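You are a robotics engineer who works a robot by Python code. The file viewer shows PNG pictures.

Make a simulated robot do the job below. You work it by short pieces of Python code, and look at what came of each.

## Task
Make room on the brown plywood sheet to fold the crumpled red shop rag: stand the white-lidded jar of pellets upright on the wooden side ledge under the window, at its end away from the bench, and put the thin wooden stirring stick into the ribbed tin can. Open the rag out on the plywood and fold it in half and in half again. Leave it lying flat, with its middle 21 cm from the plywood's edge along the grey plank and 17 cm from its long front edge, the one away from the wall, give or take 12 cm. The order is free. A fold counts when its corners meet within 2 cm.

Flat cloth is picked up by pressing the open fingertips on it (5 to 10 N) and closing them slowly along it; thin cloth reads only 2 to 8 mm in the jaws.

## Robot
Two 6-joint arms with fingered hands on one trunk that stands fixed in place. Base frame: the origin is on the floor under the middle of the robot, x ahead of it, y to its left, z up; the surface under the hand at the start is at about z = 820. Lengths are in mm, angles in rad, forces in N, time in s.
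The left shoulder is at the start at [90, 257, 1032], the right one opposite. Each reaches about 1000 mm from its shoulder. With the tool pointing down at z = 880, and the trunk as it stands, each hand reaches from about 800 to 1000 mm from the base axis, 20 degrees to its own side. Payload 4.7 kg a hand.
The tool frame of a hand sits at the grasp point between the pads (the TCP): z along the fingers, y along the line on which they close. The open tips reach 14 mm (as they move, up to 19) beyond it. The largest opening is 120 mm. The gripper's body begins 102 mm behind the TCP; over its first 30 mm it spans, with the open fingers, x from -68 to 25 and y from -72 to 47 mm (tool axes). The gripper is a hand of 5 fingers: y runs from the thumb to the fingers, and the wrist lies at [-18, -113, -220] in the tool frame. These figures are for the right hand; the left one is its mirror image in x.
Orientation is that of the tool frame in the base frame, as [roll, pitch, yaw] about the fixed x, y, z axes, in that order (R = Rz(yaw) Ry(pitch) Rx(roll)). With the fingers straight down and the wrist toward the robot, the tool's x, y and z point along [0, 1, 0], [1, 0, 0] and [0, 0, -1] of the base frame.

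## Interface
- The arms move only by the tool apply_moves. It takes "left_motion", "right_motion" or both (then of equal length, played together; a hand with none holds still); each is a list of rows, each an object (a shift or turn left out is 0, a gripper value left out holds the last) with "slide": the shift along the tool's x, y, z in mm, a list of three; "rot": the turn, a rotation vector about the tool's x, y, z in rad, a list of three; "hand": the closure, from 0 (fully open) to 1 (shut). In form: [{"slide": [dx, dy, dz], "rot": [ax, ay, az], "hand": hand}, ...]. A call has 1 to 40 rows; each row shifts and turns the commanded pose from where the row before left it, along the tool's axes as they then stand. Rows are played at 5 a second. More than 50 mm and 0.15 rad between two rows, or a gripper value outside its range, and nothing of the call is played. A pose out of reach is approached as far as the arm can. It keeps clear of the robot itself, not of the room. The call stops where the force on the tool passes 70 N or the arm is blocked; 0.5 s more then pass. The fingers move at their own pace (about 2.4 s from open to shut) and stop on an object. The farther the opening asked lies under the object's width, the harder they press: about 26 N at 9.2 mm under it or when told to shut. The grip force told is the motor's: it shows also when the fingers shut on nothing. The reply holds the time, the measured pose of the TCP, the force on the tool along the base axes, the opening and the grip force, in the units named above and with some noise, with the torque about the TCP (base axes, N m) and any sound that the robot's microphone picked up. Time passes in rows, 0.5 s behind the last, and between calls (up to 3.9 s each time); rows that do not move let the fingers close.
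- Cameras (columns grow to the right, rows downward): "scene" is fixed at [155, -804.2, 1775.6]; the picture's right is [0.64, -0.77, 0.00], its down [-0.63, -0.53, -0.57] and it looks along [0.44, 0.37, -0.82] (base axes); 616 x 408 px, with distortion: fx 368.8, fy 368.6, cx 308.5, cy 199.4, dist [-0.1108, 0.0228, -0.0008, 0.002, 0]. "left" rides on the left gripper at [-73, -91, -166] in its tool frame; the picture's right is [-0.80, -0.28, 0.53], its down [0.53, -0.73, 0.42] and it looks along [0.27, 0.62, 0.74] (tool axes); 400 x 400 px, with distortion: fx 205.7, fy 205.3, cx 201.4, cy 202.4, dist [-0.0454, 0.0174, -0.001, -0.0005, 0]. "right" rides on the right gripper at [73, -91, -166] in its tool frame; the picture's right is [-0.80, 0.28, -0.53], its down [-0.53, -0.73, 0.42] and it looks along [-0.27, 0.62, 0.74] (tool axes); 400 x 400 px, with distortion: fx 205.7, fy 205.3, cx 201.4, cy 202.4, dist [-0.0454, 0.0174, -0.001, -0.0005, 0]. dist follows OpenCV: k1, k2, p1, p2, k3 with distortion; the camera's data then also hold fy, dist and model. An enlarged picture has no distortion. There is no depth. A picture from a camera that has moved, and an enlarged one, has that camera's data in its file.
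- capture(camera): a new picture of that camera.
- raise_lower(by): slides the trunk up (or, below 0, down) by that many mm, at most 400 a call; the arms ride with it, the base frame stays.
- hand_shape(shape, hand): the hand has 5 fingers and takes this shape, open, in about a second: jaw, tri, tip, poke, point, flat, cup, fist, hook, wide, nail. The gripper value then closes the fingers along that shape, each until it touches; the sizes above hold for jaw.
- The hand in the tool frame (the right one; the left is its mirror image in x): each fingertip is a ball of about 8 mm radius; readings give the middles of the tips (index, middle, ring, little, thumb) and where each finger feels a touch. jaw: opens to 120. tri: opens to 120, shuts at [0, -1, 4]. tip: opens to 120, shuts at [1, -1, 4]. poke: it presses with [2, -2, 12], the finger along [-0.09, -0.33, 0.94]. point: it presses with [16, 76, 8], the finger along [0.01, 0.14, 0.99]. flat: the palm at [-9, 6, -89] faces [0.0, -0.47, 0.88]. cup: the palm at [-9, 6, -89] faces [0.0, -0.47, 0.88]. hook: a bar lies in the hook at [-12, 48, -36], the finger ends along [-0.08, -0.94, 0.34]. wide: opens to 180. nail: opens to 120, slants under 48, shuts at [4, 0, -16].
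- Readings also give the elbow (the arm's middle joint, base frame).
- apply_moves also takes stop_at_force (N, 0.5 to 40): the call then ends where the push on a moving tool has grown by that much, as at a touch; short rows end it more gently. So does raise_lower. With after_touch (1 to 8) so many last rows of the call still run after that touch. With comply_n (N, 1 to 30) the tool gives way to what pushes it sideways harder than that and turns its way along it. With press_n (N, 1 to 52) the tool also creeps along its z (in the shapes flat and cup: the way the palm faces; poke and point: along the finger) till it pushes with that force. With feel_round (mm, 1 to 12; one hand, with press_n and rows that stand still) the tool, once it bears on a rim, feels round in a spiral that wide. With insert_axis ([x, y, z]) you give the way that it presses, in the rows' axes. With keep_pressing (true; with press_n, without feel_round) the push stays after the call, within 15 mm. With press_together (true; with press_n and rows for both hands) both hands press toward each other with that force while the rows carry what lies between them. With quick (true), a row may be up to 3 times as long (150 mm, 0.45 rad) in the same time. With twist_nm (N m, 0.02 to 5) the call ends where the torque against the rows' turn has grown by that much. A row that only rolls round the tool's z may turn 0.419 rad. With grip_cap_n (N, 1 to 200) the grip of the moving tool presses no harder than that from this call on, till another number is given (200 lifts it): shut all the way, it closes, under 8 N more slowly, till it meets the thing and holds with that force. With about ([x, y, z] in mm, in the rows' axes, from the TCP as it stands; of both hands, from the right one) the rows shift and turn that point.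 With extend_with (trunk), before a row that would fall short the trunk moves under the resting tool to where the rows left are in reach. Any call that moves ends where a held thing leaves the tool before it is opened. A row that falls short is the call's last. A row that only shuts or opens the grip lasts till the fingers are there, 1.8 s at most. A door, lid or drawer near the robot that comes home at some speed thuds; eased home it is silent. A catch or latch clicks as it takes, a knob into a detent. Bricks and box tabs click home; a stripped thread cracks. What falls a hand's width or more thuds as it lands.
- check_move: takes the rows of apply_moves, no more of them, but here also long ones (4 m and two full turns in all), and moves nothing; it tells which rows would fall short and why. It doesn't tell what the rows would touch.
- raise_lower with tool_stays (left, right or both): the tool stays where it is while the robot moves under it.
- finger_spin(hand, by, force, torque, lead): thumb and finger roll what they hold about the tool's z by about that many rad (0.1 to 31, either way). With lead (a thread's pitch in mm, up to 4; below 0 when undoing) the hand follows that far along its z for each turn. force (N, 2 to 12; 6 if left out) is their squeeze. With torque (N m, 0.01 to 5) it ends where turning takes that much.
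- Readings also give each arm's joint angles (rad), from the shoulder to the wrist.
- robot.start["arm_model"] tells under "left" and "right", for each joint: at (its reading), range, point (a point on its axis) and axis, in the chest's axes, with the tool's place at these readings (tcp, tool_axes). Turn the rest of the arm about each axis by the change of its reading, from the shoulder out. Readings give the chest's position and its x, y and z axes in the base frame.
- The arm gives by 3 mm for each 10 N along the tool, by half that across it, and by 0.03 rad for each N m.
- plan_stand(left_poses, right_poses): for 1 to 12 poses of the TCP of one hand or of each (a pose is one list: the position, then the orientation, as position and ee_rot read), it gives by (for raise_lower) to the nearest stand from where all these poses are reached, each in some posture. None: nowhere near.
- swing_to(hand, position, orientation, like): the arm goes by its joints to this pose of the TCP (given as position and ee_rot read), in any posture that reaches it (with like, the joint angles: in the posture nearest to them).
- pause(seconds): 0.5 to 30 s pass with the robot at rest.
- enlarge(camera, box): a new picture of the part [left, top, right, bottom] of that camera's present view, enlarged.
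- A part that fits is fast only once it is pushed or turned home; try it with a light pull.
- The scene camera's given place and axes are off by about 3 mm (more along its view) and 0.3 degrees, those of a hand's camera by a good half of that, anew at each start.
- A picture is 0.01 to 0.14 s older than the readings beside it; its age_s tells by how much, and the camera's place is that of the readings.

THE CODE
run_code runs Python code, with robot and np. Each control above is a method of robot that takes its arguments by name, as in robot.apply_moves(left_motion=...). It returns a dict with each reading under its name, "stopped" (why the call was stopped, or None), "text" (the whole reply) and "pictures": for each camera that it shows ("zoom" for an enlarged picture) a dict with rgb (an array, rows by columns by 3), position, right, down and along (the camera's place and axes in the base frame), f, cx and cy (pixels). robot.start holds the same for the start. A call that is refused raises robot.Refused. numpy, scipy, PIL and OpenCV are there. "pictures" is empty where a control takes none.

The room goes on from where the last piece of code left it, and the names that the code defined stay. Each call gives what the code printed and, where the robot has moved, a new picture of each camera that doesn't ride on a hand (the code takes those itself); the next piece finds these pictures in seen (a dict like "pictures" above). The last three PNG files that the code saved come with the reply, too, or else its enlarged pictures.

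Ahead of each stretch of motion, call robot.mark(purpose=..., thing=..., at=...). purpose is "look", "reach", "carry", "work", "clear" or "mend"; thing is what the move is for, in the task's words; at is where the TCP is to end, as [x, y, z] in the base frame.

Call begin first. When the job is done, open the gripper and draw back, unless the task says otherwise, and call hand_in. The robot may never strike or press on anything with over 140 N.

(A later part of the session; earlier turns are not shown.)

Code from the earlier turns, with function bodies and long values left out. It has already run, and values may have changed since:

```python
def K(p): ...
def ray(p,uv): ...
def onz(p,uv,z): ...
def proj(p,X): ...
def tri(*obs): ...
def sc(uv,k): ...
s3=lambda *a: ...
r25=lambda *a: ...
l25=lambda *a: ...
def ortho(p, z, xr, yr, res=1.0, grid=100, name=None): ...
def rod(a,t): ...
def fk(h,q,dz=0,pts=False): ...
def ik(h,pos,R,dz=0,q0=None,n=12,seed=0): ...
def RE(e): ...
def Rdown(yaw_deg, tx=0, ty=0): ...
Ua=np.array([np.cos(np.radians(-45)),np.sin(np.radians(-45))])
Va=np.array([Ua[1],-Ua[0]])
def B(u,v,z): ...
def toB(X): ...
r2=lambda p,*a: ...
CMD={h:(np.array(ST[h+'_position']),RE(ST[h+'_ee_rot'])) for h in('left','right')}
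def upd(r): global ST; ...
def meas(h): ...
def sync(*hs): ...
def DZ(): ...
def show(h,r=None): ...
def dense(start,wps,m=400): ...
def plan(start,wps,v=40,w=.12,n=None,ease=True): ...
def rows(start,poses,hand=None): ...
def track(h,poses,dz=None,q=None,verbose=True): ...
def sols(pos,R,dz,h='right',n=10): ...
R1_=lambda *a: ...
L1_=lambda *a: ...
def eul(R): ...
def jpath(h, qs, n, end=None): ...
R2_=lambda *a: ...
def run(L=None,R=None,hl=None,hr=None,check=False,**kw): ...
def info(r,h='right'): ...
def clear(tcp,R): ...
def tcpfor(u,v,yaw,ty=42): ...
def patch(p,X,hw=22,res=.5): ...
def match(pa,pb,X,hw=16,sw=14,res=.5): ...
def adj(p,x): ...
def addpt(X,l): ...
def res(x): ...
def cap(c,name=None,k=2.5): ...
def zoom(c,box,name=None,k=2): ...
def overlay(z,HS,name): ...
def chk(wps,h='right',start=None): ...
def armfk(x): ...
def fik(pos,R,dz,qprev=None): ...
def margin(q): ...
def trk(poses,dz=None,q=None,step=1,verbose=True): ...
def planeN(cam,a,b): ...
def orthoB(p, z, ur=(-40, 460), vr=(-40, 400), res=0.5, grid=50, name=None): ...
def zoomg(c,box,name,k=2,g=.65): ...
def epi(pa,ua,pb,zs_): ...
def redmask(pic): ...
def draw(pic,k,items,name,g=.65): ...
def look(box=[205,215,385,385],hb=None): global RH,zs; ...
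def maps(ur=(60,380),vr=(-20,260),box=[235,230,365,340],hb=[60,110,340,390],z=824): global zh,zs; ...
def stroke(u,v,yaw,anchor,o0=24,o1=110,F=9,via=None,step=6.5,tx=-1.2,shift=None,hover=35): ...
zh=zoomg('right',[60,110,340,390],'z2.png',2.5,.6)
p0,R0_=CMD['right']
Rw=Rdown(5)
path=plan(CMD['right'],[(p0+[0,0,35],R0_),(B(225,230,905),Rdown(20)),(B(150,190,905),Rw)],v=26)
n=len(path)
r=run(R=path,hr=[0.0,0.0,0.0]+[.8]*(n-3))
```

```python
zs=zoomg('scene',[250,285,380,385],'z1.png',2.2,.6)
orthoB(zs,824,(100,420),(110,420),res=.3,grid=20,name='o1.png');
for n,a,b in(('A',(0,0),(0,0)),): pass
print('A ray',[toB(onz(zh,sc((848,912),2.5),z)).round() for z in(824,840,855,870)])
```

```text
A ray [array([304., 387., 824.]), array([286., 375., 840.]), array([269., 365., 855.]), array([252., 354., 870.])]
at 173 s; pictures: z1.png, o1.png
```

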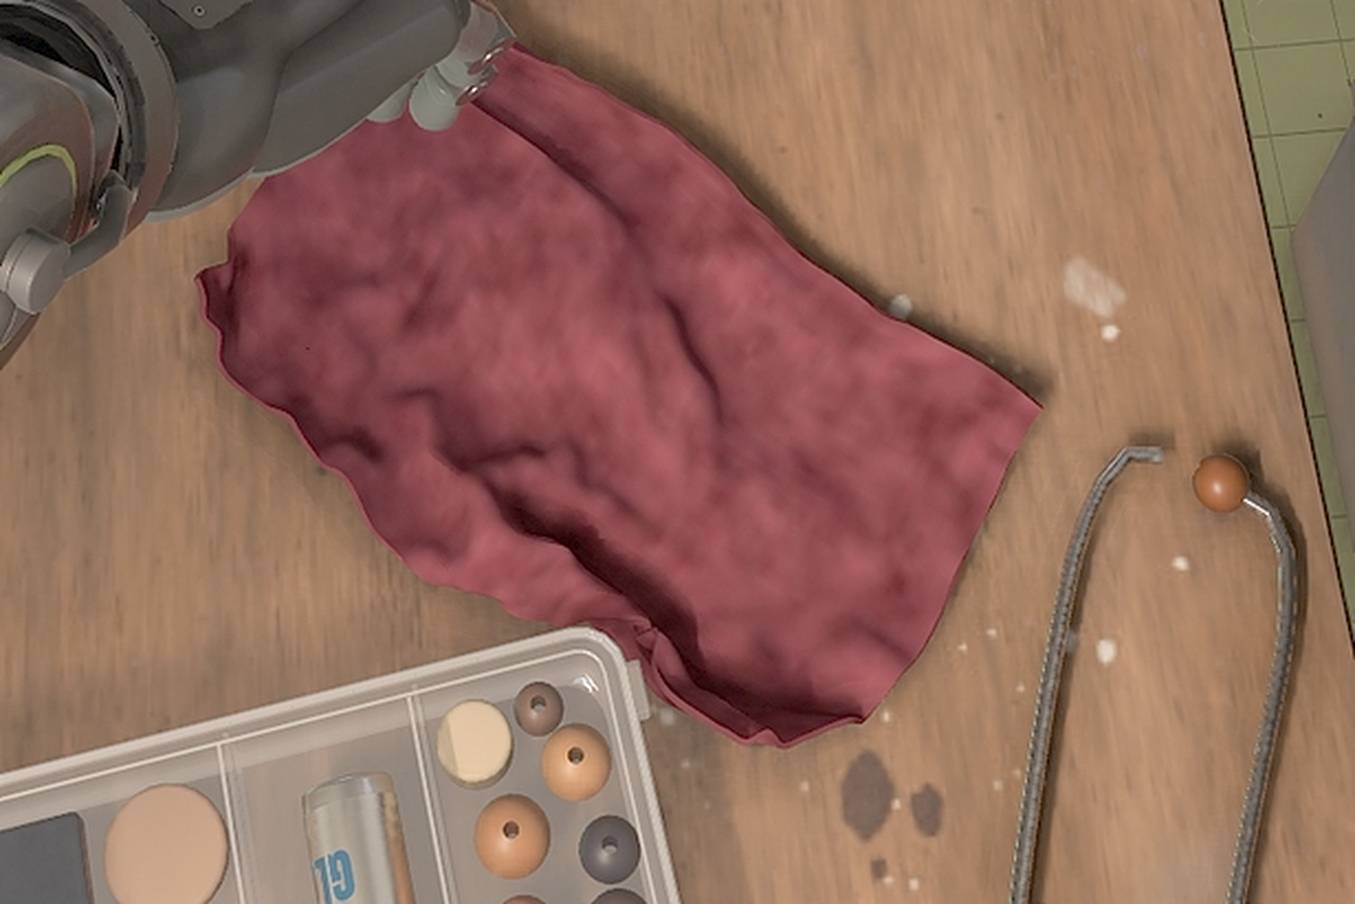

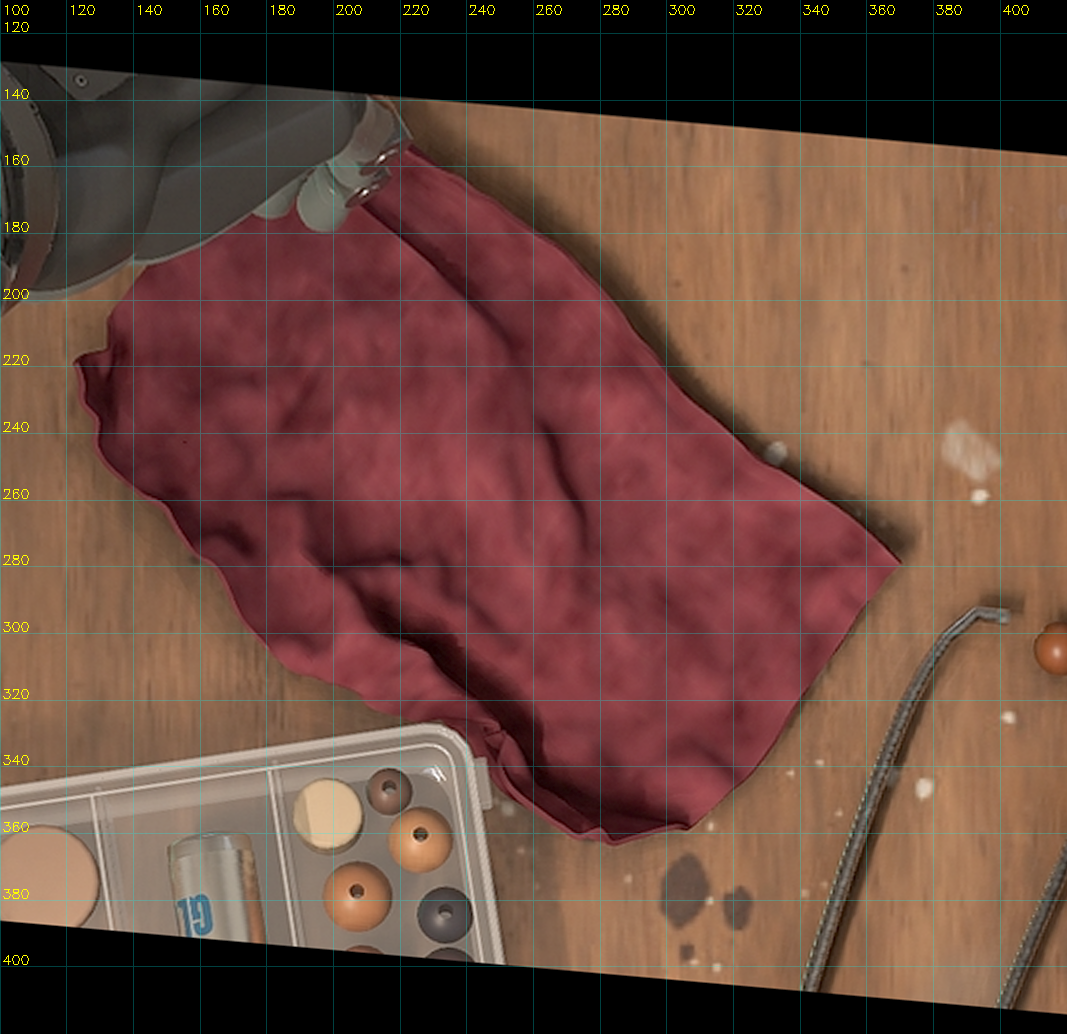

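```python
robot.mark(purpose='work',thing='red shop rag',at=B(262,258,834).tolist())
stroke(302,306,16,'none',o1=112,F=11,tx=0.0,shift=(-40,-48))
maps(ur=(60,400),vr=(50,340),box=[235,250,365,360],hb=[40,90,340,390])
```

```text
every row is in reach
EXTRA {"right joints allow a turn about the tool's z of": [0.349, -2.094]}
right pos [ 362.2 -701.5  835.5] B [302.4 307.8 835.5] cmd-meas [1.  1.6 2. ] rot err 0.006 F [-0.5, -0.7, 6.9] open 24.2 grip 0.0 q [-0.3, 0.98, 0.0, 1.28, 1.7, -0.67, -1.04] dz 441 stopped None
EXTRA {'left_mean force': [-0.01, -0.07, 0.06], 'right_mean force': [0.42, -0.05, 9.46], 'right_touch': [None, [-10.2, 71.2, 13.9], None, None, None], "right joints allow a turn about the tool's z of": [2.793, -2.269]}
right pos [ 367.7 -638.2  833.2] B [261.6 259.2 833.2] cmd-meas [0. 0. 0.] rot err 0.000 F [-1.6, 0.3, 9.9] open 112.0 grip 0.1 q [-0.35, 0.92, 0.0, 1.48, 1.44, -0.64, -0.77] dz 441 stopped None
['right_ft_torque: [-0.02, -0.03, 0.07]', 'right_fingertips: [[6.7, 63.7, 5.3], [-13.3, 67.8, 3.9], [-33.3, 64.5, 0.3], [-51.7, 64.0, -21.3], [-0.3, -69.3, 2.4]]', 'right_touch: [-, [-10.2, 71.2, 13.9], -, -, -]']
at 183 s; pictures: scene, z3.png, z1.png, o1.png
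```

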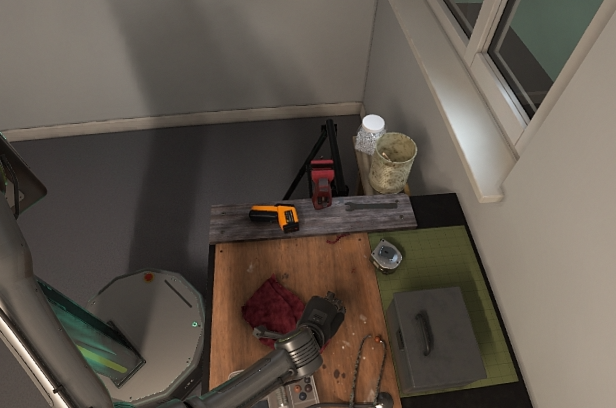

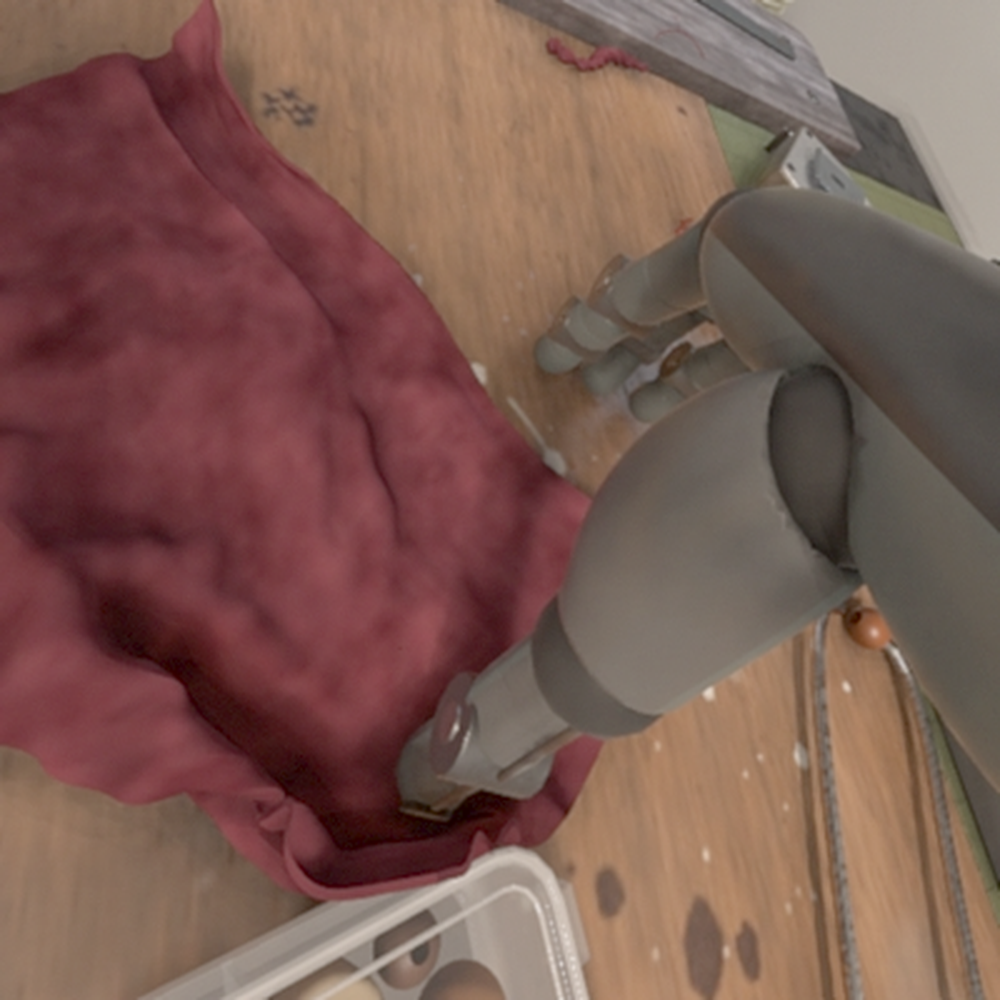

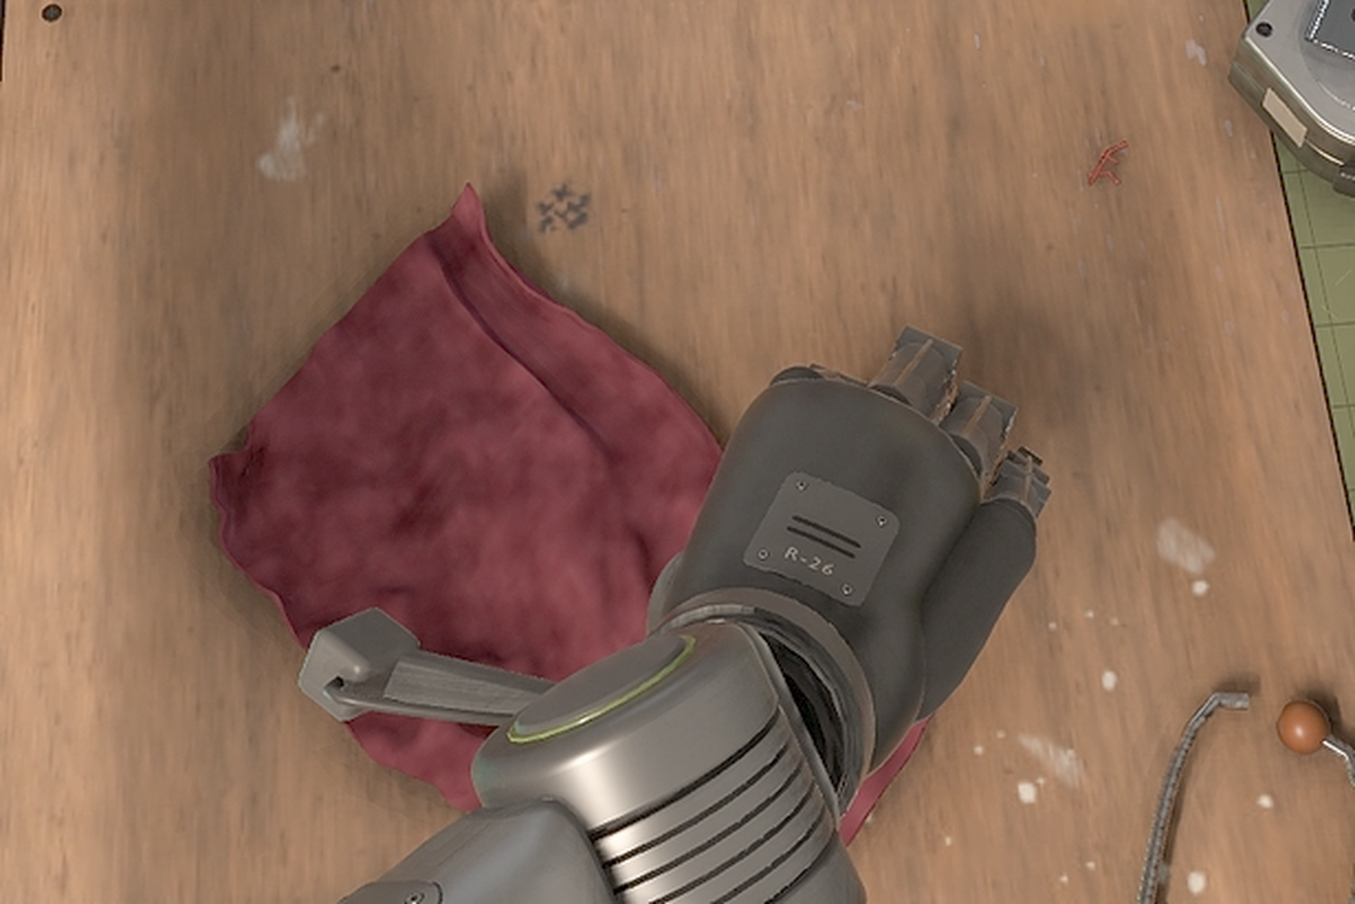

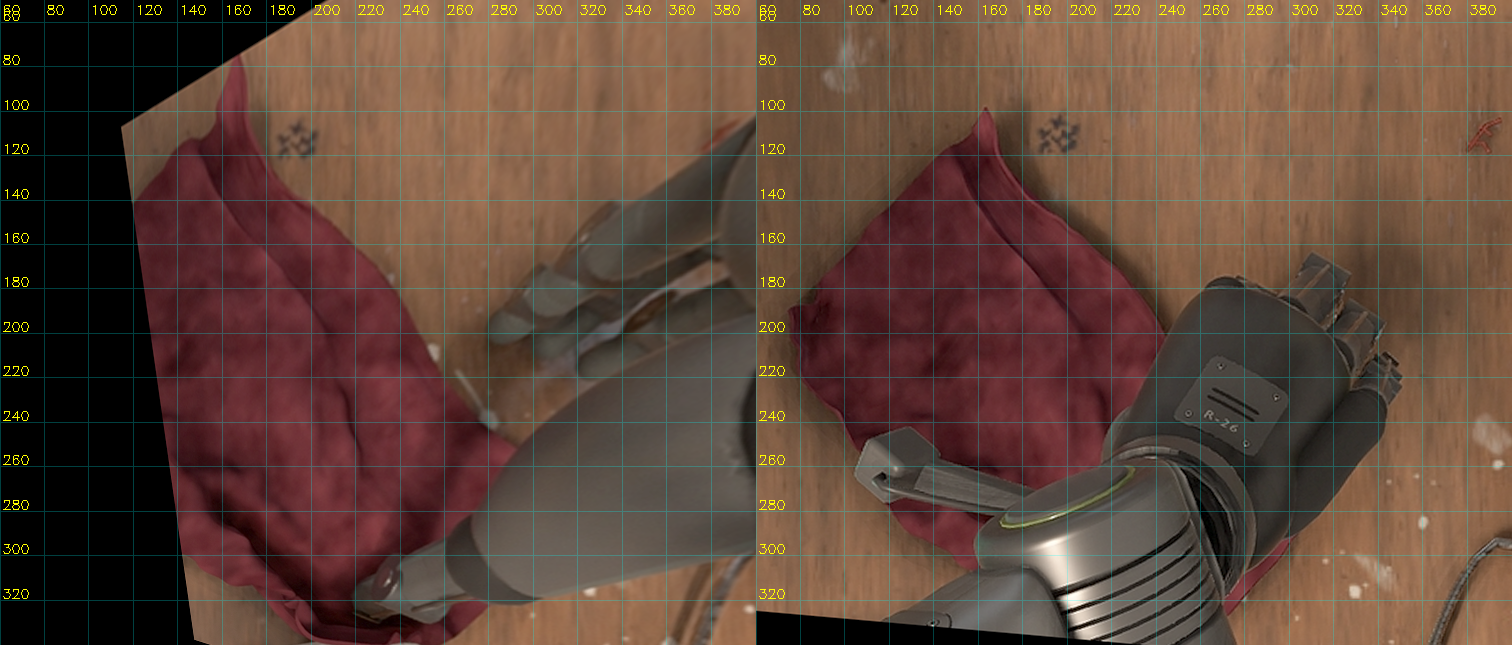

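```python
p0,R0_=CMD['right'];d=np.r_[28*Ua-88*Va,0]
robot.mark(purpose='mend',thing='red shop rag',at=(p0+d).tolist())
R1_=R0_@rod([1,0,0],np.radians(-1.0))
r=run(R=plan((p0,R0_),[(p0+d,R1_)],v=14),press_n=7);info(r)
p0,R0_=CMD['right']
robot.mark(purpose='reach',thing='red shop rag',at=B(265,200,836).tolist())
path=plan(CMD['right'],[(p0+[0,0,40],R0_),(p0+[-5,-15,70],Rdown(25))],v=20)
n=len(path);r=run(R=path,hr=[0.06,0.06,0.06]+[.7]*(n-3));info(r)
maps(ur=(60,400),vr=(40,350),box=[235,250,365,370],hb=[0,80,320,400])
```

```text
EXTRA {"right joints allow a turn about the tool's z of": [2.793, -2.269]}
right pos [ 449.5 -596.4  834.7] B [289.8 171.8 834.7] cmd-meas [0. 0. 0.] rot err 0.000 F [-1.9, -1.3, 5.0] open 109.1 grip 0.1 q [-0.18, 0.82, 0.0, 1.47, 1.2, -0.75, -0.6] dz 441 stopped None
['right_ft_torque: [-0.09, 0.33, 0.03]', 'right_fingertips: [[6.7, 63.7, 5.3], [-14.3, 64.5, 4.0], [-33.3, 64.5, 0.3], [-51.7, 64.0, -21.3], [-0.4, -64.7, 2.6]]']
EXTRA {"right joints allow a turn about the tool's z of": [2.443, -1.745]}
right pos [ 445.  -610.6  901.2] B [296.7 185.  901.2] cmd-meas [-0.5 -0.8  3.5] rot err 0.014 F [0.0, -0.1, 0.0] open 48.3 grip 0.1 q [-0.2, 0.99, 0.0, 1.56, 1.41, -0.82, -0.71] dz 440 stopped None
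['right_ft_torque: [-0.05, 0.03, 0.0]', 'right_fingertips: [[6.6, 31.4, 5.3], [-12.9, 30.6, 4.0], [-32.7, 31.7, -0.6], [-50.6, 36.3, -14.6], [-0.5, -31.9, 3.3]]']
at 188 s; pictures: scene, z3.png, z1.png, o1.png
```

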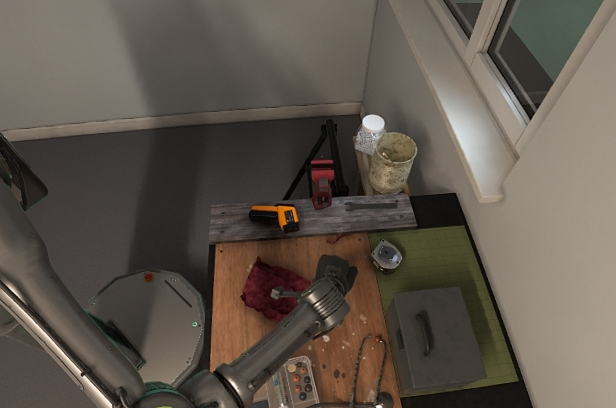

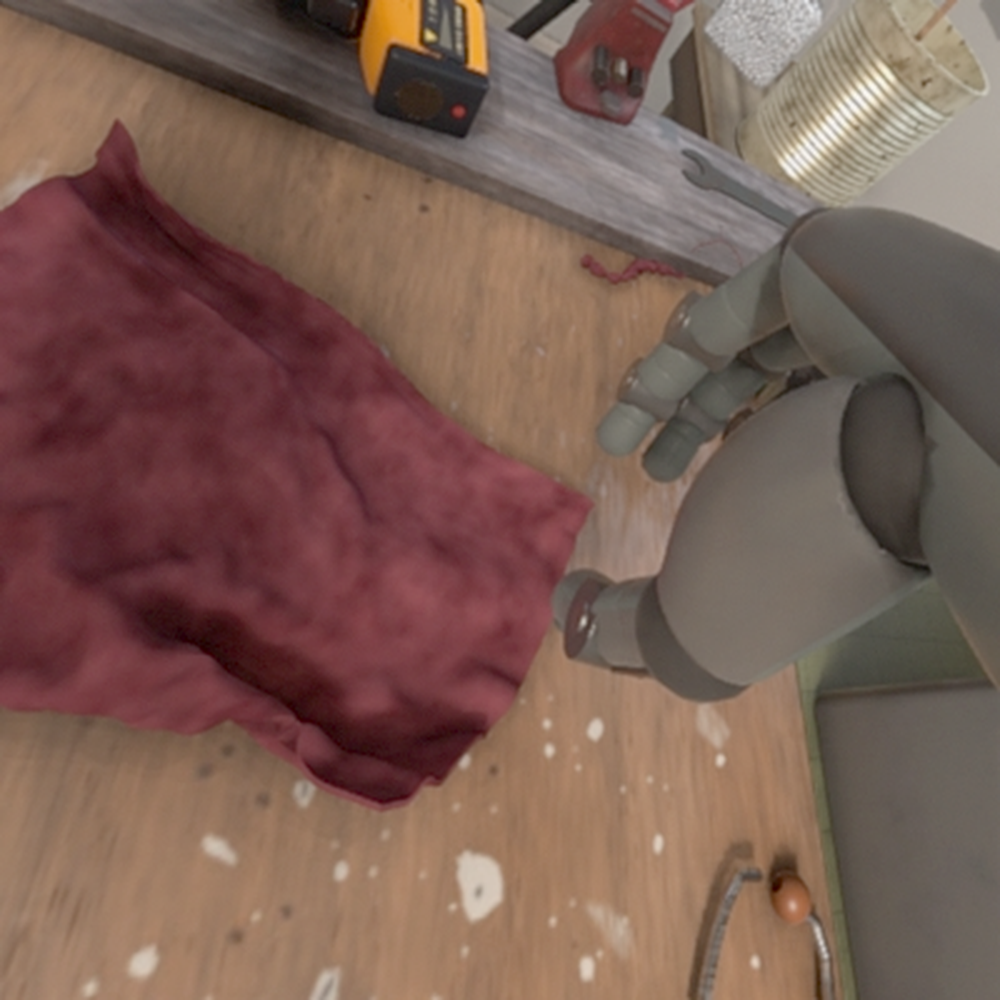

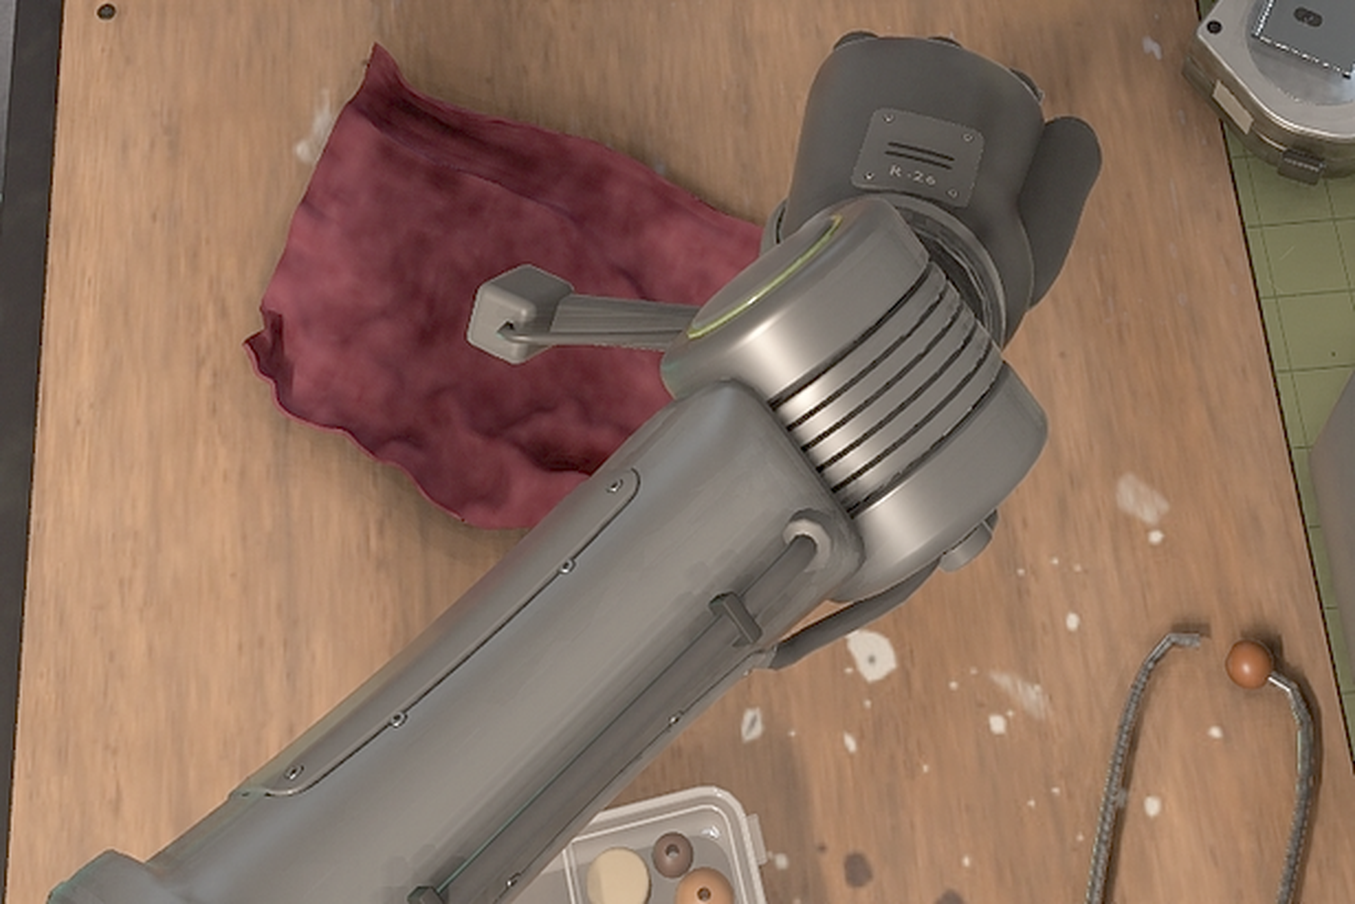

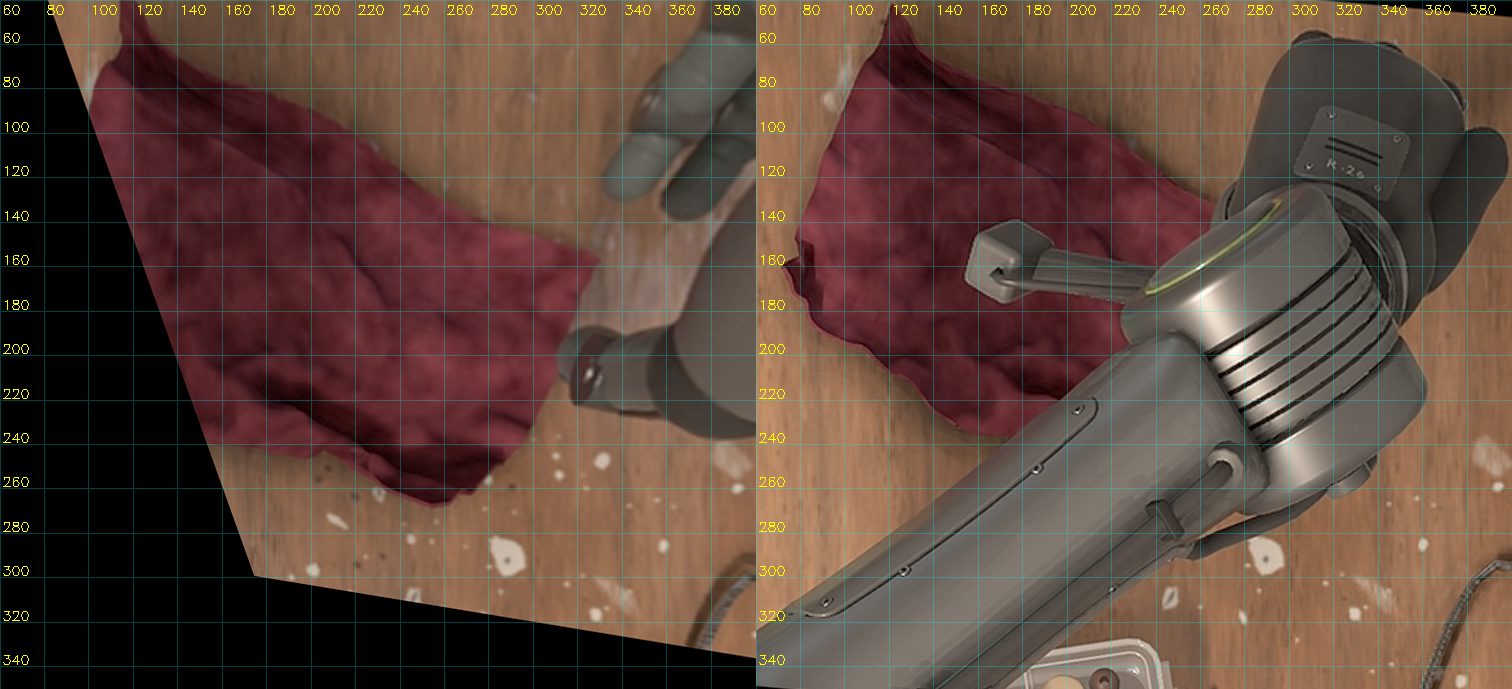

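```python
sync('right')
robot.mark(purpose='work',thing='red shop rag',at=B(247,228,834).tolist())
stroke(260,194,25,'fingers',o0=40,o1=116,F=10,tx=1.3,step=5.5,hover=25)
print(np.degrees(np.arcsin(meas('right')[1][2,1])))
maps(ur=(60,400),vr=(40,350),box=[235,250,365,370],hb=[40,90,340,390])
```

```text
every row is in reach
EXTRA {"right joints allow a turn about the tool's z of": [2.618, -1.92]}
right pos [ 412.5 -590.8  838.8] B [259.7 194.  838.8] cmd-meas [ 0.2 -0.2 -1.3] rot err 0.007 F [0.6, -0.1, -0.4] open 40.0 grip 0.0 q [-0.23, 0.86, 0.0, 1.51, 1.33, -0.81, -0.78] dz 440 stopped None
EXTRA {"right joints allow a turn about the tool's z of": [2.793, -2.094]}
right pos [ 378.5 -606.8  834.6] B [247.  229.3 834.6] cmd-meas [0. 0. 0.] rot err 0.000 F [-1.5, -0.5, 7.5] open 113.7 grip 0.0 q [-0.31, 0.89, 0.0, 1.5, 1.43, -0.74, -0.88] dz 440 stopped None
['right_ft_torque: [0.13, -0.6, -0.05]', 'right_fingertips: [[6.1, 68.3, 4.1], [-13.0, 73.9, 4.4], [-33.1, 67.4, 0.1], [-51.3, 66.1, -20.5], [0.3, -66.5, 2.9]]']
-0.2058434762582729
at 194 s; pictures: scene, z3.png, z1.png, o1.png
```

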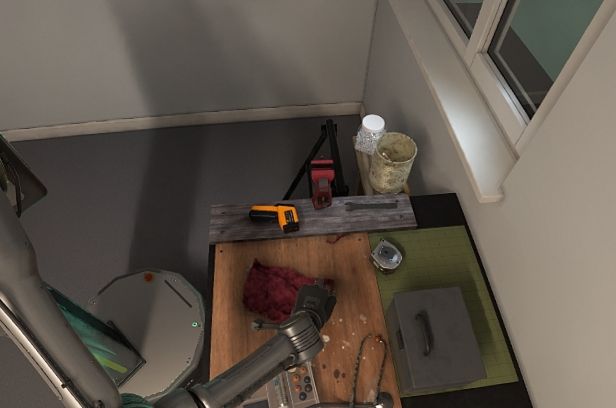

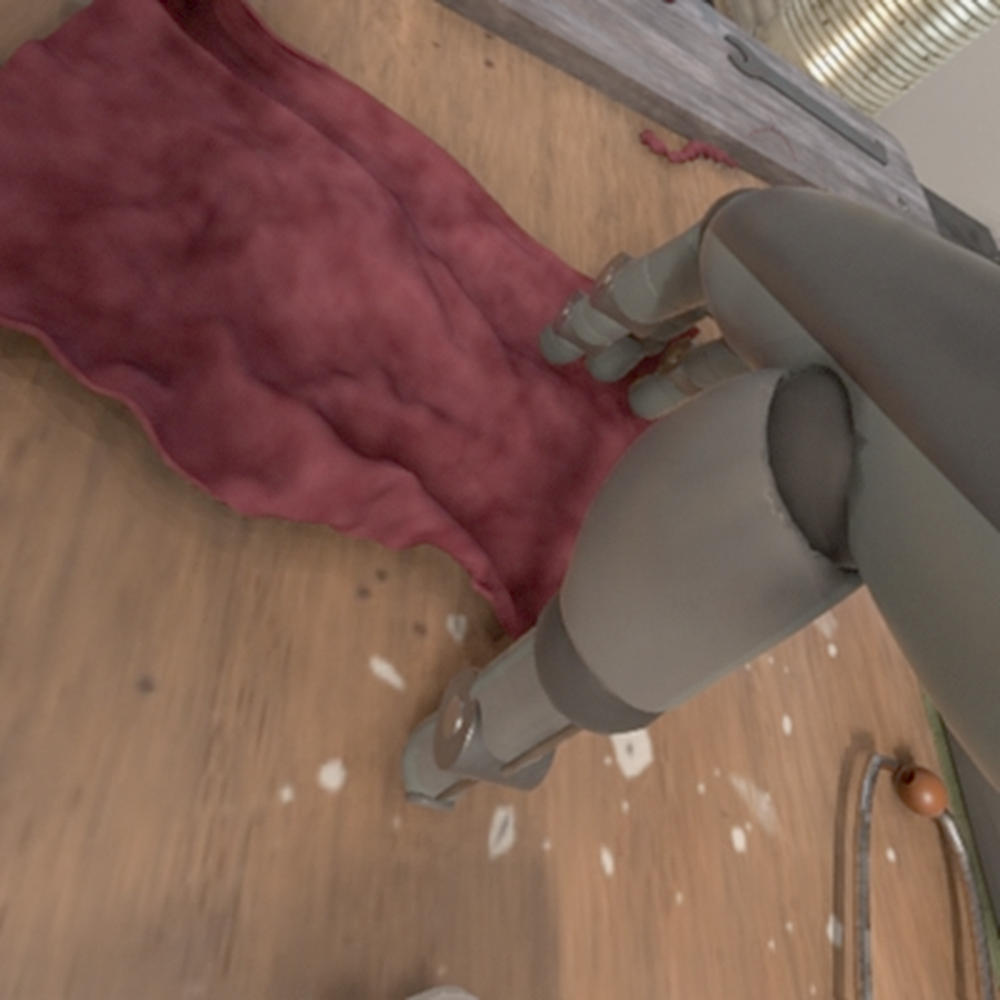

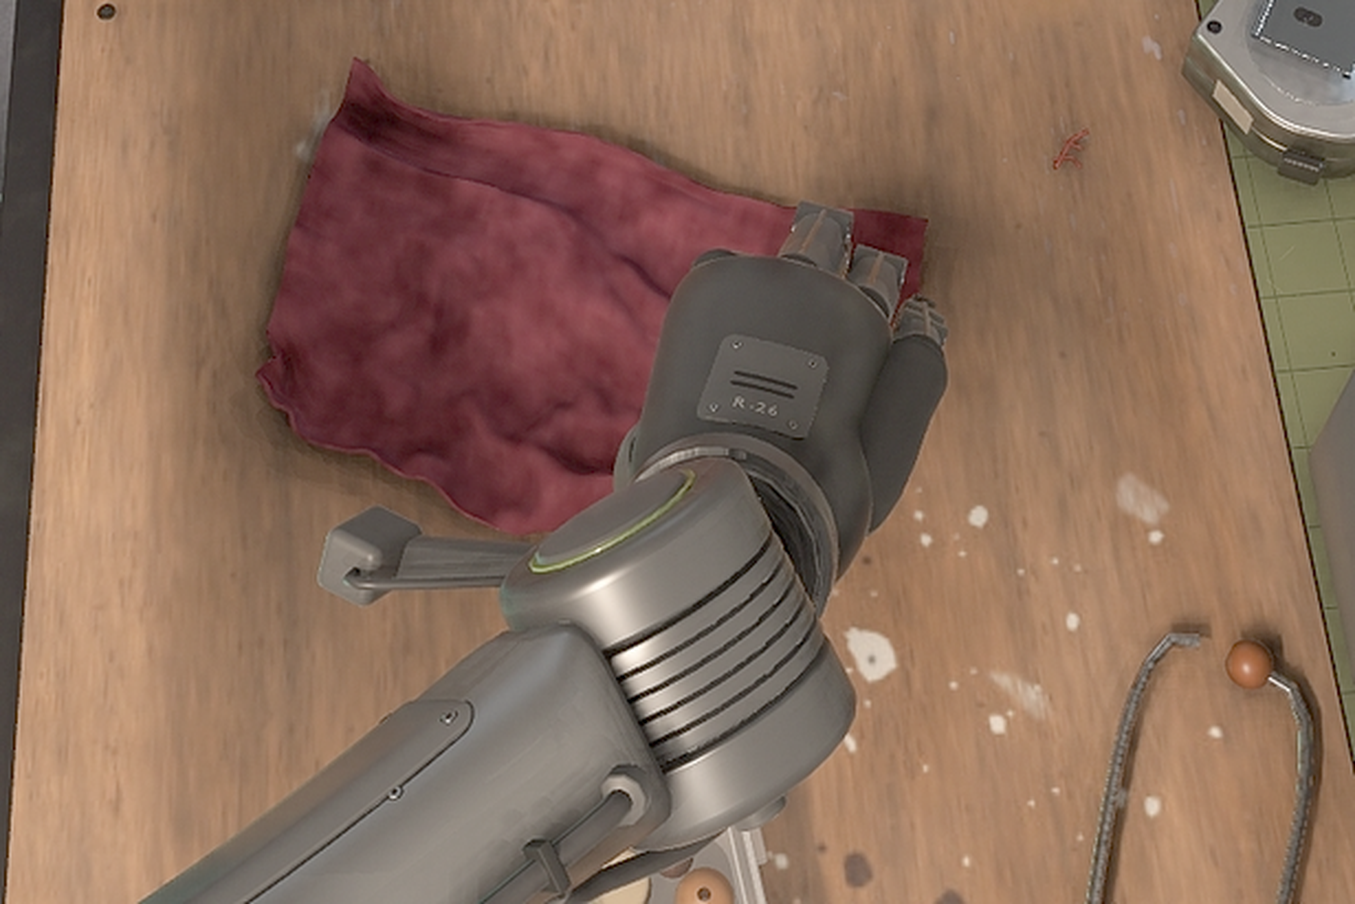

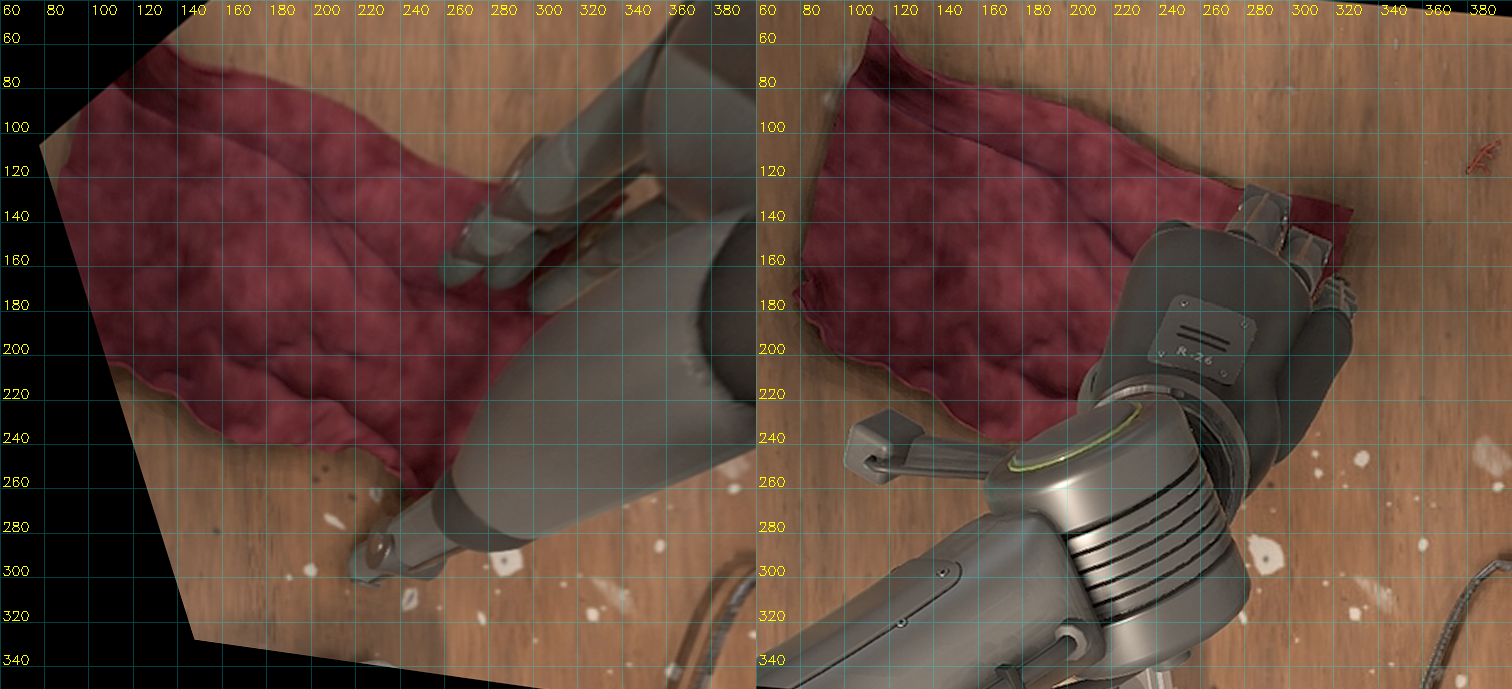

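```python
robot.mark(purpose='reach',thing='red shop rag',at=B(120,135,836).tolist())
p0,R0_=CMD['right'];Rw=Rdown(8)
path=plan(CMD['right'],[(p0+[0,0,35],R0_),(B(190,185,900),Rdown(17)),(B(122,135,895),Rw)],v=26)
n=len(path);r=run(R=path,hr=[0.0,0.0,0.0]+[.7]*(n-3));info(r)
maps(ur=(40,380),vr=(20,320),box=[230,240,360,360],hb=[60,110,340,390])
```

```text
EXTRA {"right joints allow a turn about the tool's z of": [1.745, -2.094]}
right pos [ 355.1 -453.3  890.4] B [121.9 137.3 890.4] cmd-meas [1.7 1.6 4.6] rot err 0.021 F [1.1, -0.3, -0.4] open 36.6 grip 0.1 q [-0.43, 0.69, 0.0, 2.11, 0.59, -0.96, 0.09] dz 442 stopped None
['right_ft_torque: [0.04, 0.02, 0.01]', 'right_fingertips: [[7.2, 24.2, 4.1], [-13.5, 26.4, 3.8], [-32.7, 26.7, 0.4], [-49.2, 30.2, -14.1], [-0.7, -25.1, 1.9]]']
at 196 s; pictures: scene, z3.png, z1.png, o1.png
```

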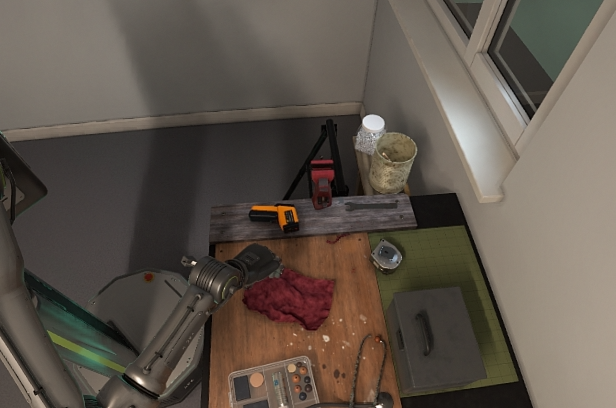

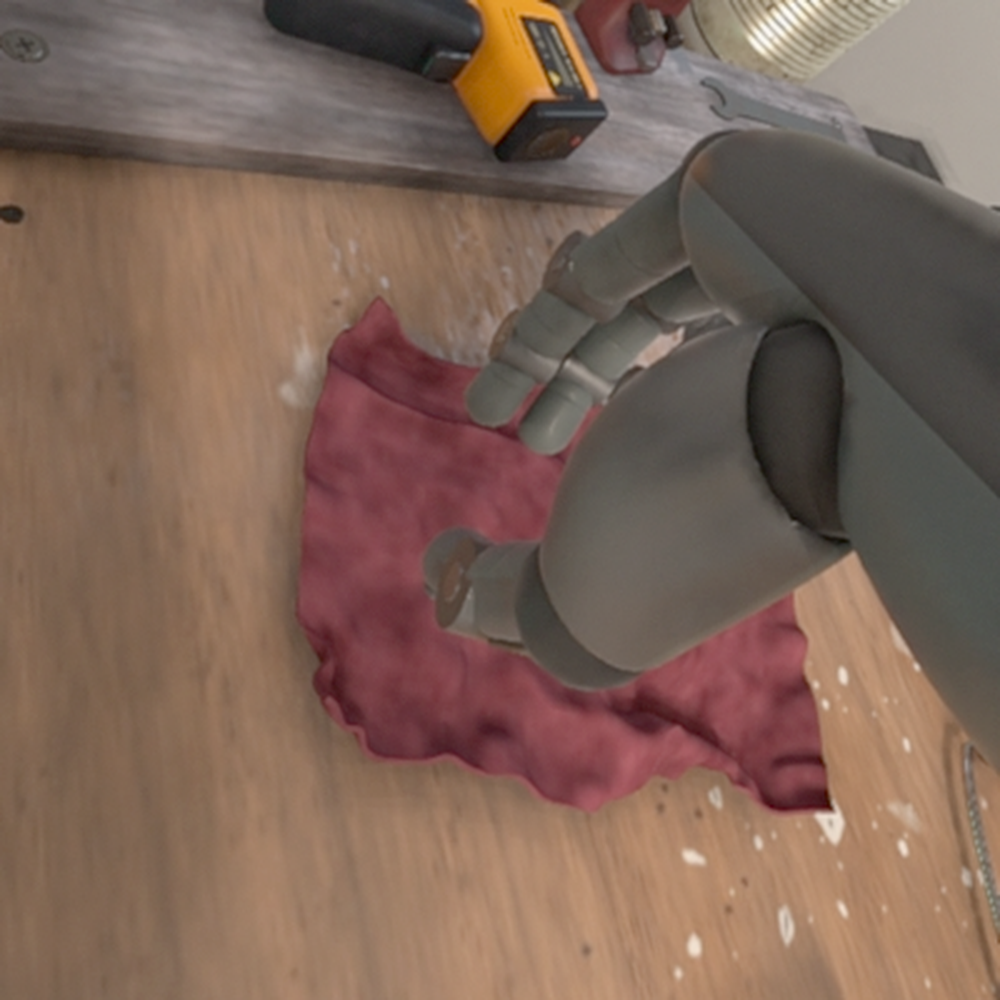

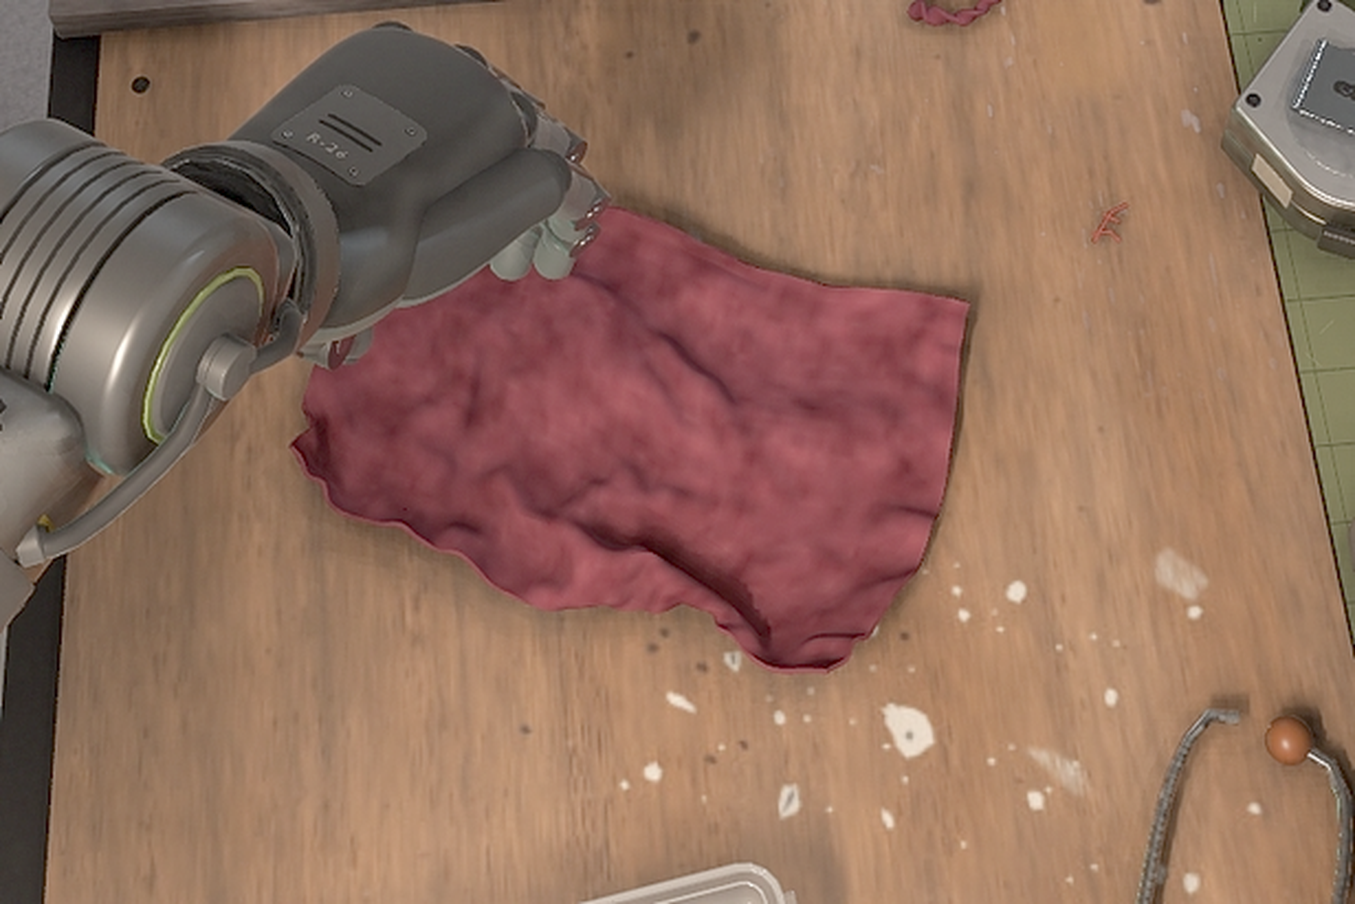

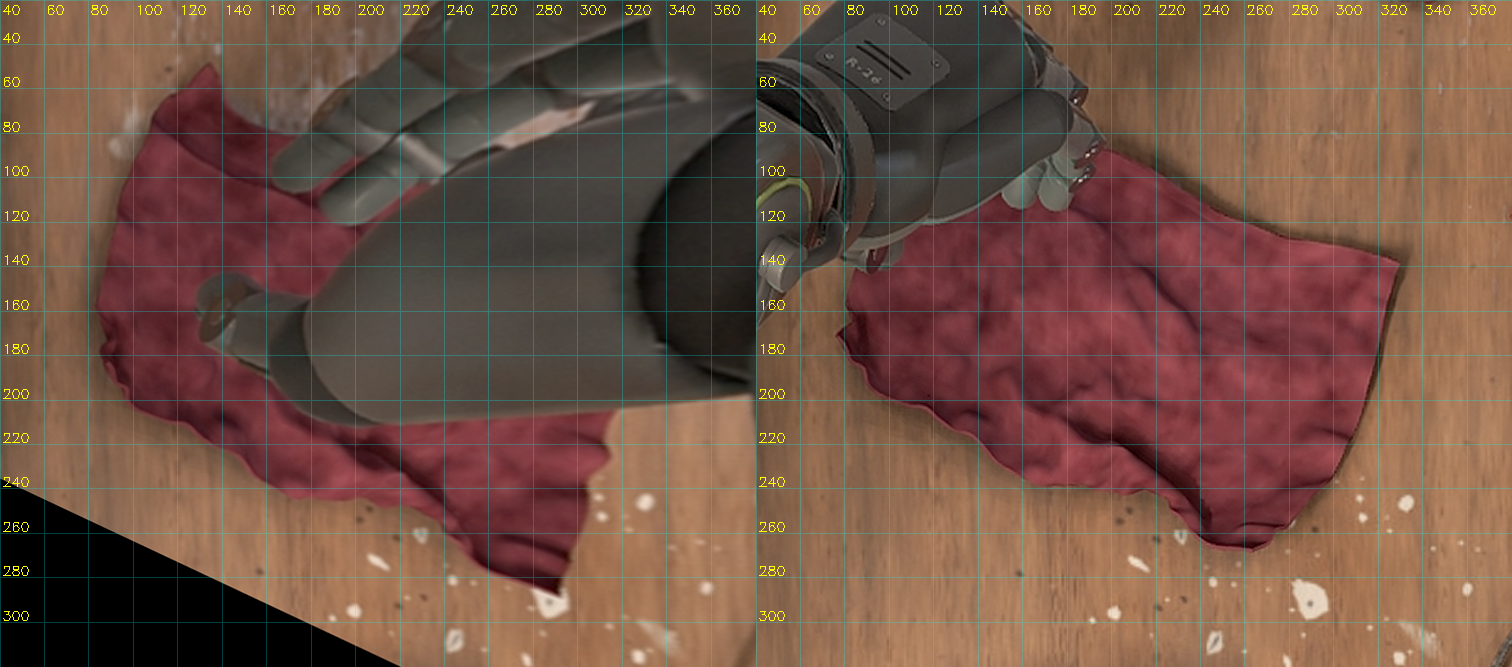

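```python
sync('right')
robot.mark(purpose='work',thing='red shop rag',at=B(108,156,834).tolist())
stroke(129,130,8,'fingers',o0=36,o1=104,F=17,tx=1.2,step=4.5,hover=25)
print(np.degrees(np.arcsin(meas('right')[1][2,1])))
maps(ur=(20,360),vr=(20,320),box=[225,240,355,360],hb=[40,90,340,390])
```

```text
every row is in reach
EXTRA {"right joints allow a turn about the tool's z of": [2.094, -2.094]}
right pos [ 368.  -451.5  838.5] B [129.8 126.9 838.5] cmd-meas [-2.7 -1.6 -1. ] rot err 0.002 F [1.4, -0.5, 0.7] open 34.2 grip 0.0 q [-0.39, 0.58, 0.0, 1.96, 0.59, -0.9, -0.06] dz 442 stopped None
EXTRA {"right joints allow a turn about the tool's z of": [2.094, -2.094]}
right pos [ 335.7 -455.7  834.3] B [109.9 152.7 834.3] cmd-meas [0. 0. 0.] rot err 0.000 F [-3.4, -0.1, 17.0] open 106.0 grip 0.0 q [-0.48, 0.6, 0.0, 1.97, 0.6, -0.8, -0.08] dz 440 stopped None
['right_ft_torque: [-0.08, -1.02, -0.01]', 'right_fingertips: [[6.7, 61.3, 4.6], [-12.4, 61.4, 4.6], [-32.6, 60.8, 0.3], [-50.9, 60.6, -19.9], [-0.2, -64.6, 3.0]]']
0.43500938718664833
at 203 s; pictures: scene, z3.png, z1.png, o1.png
```

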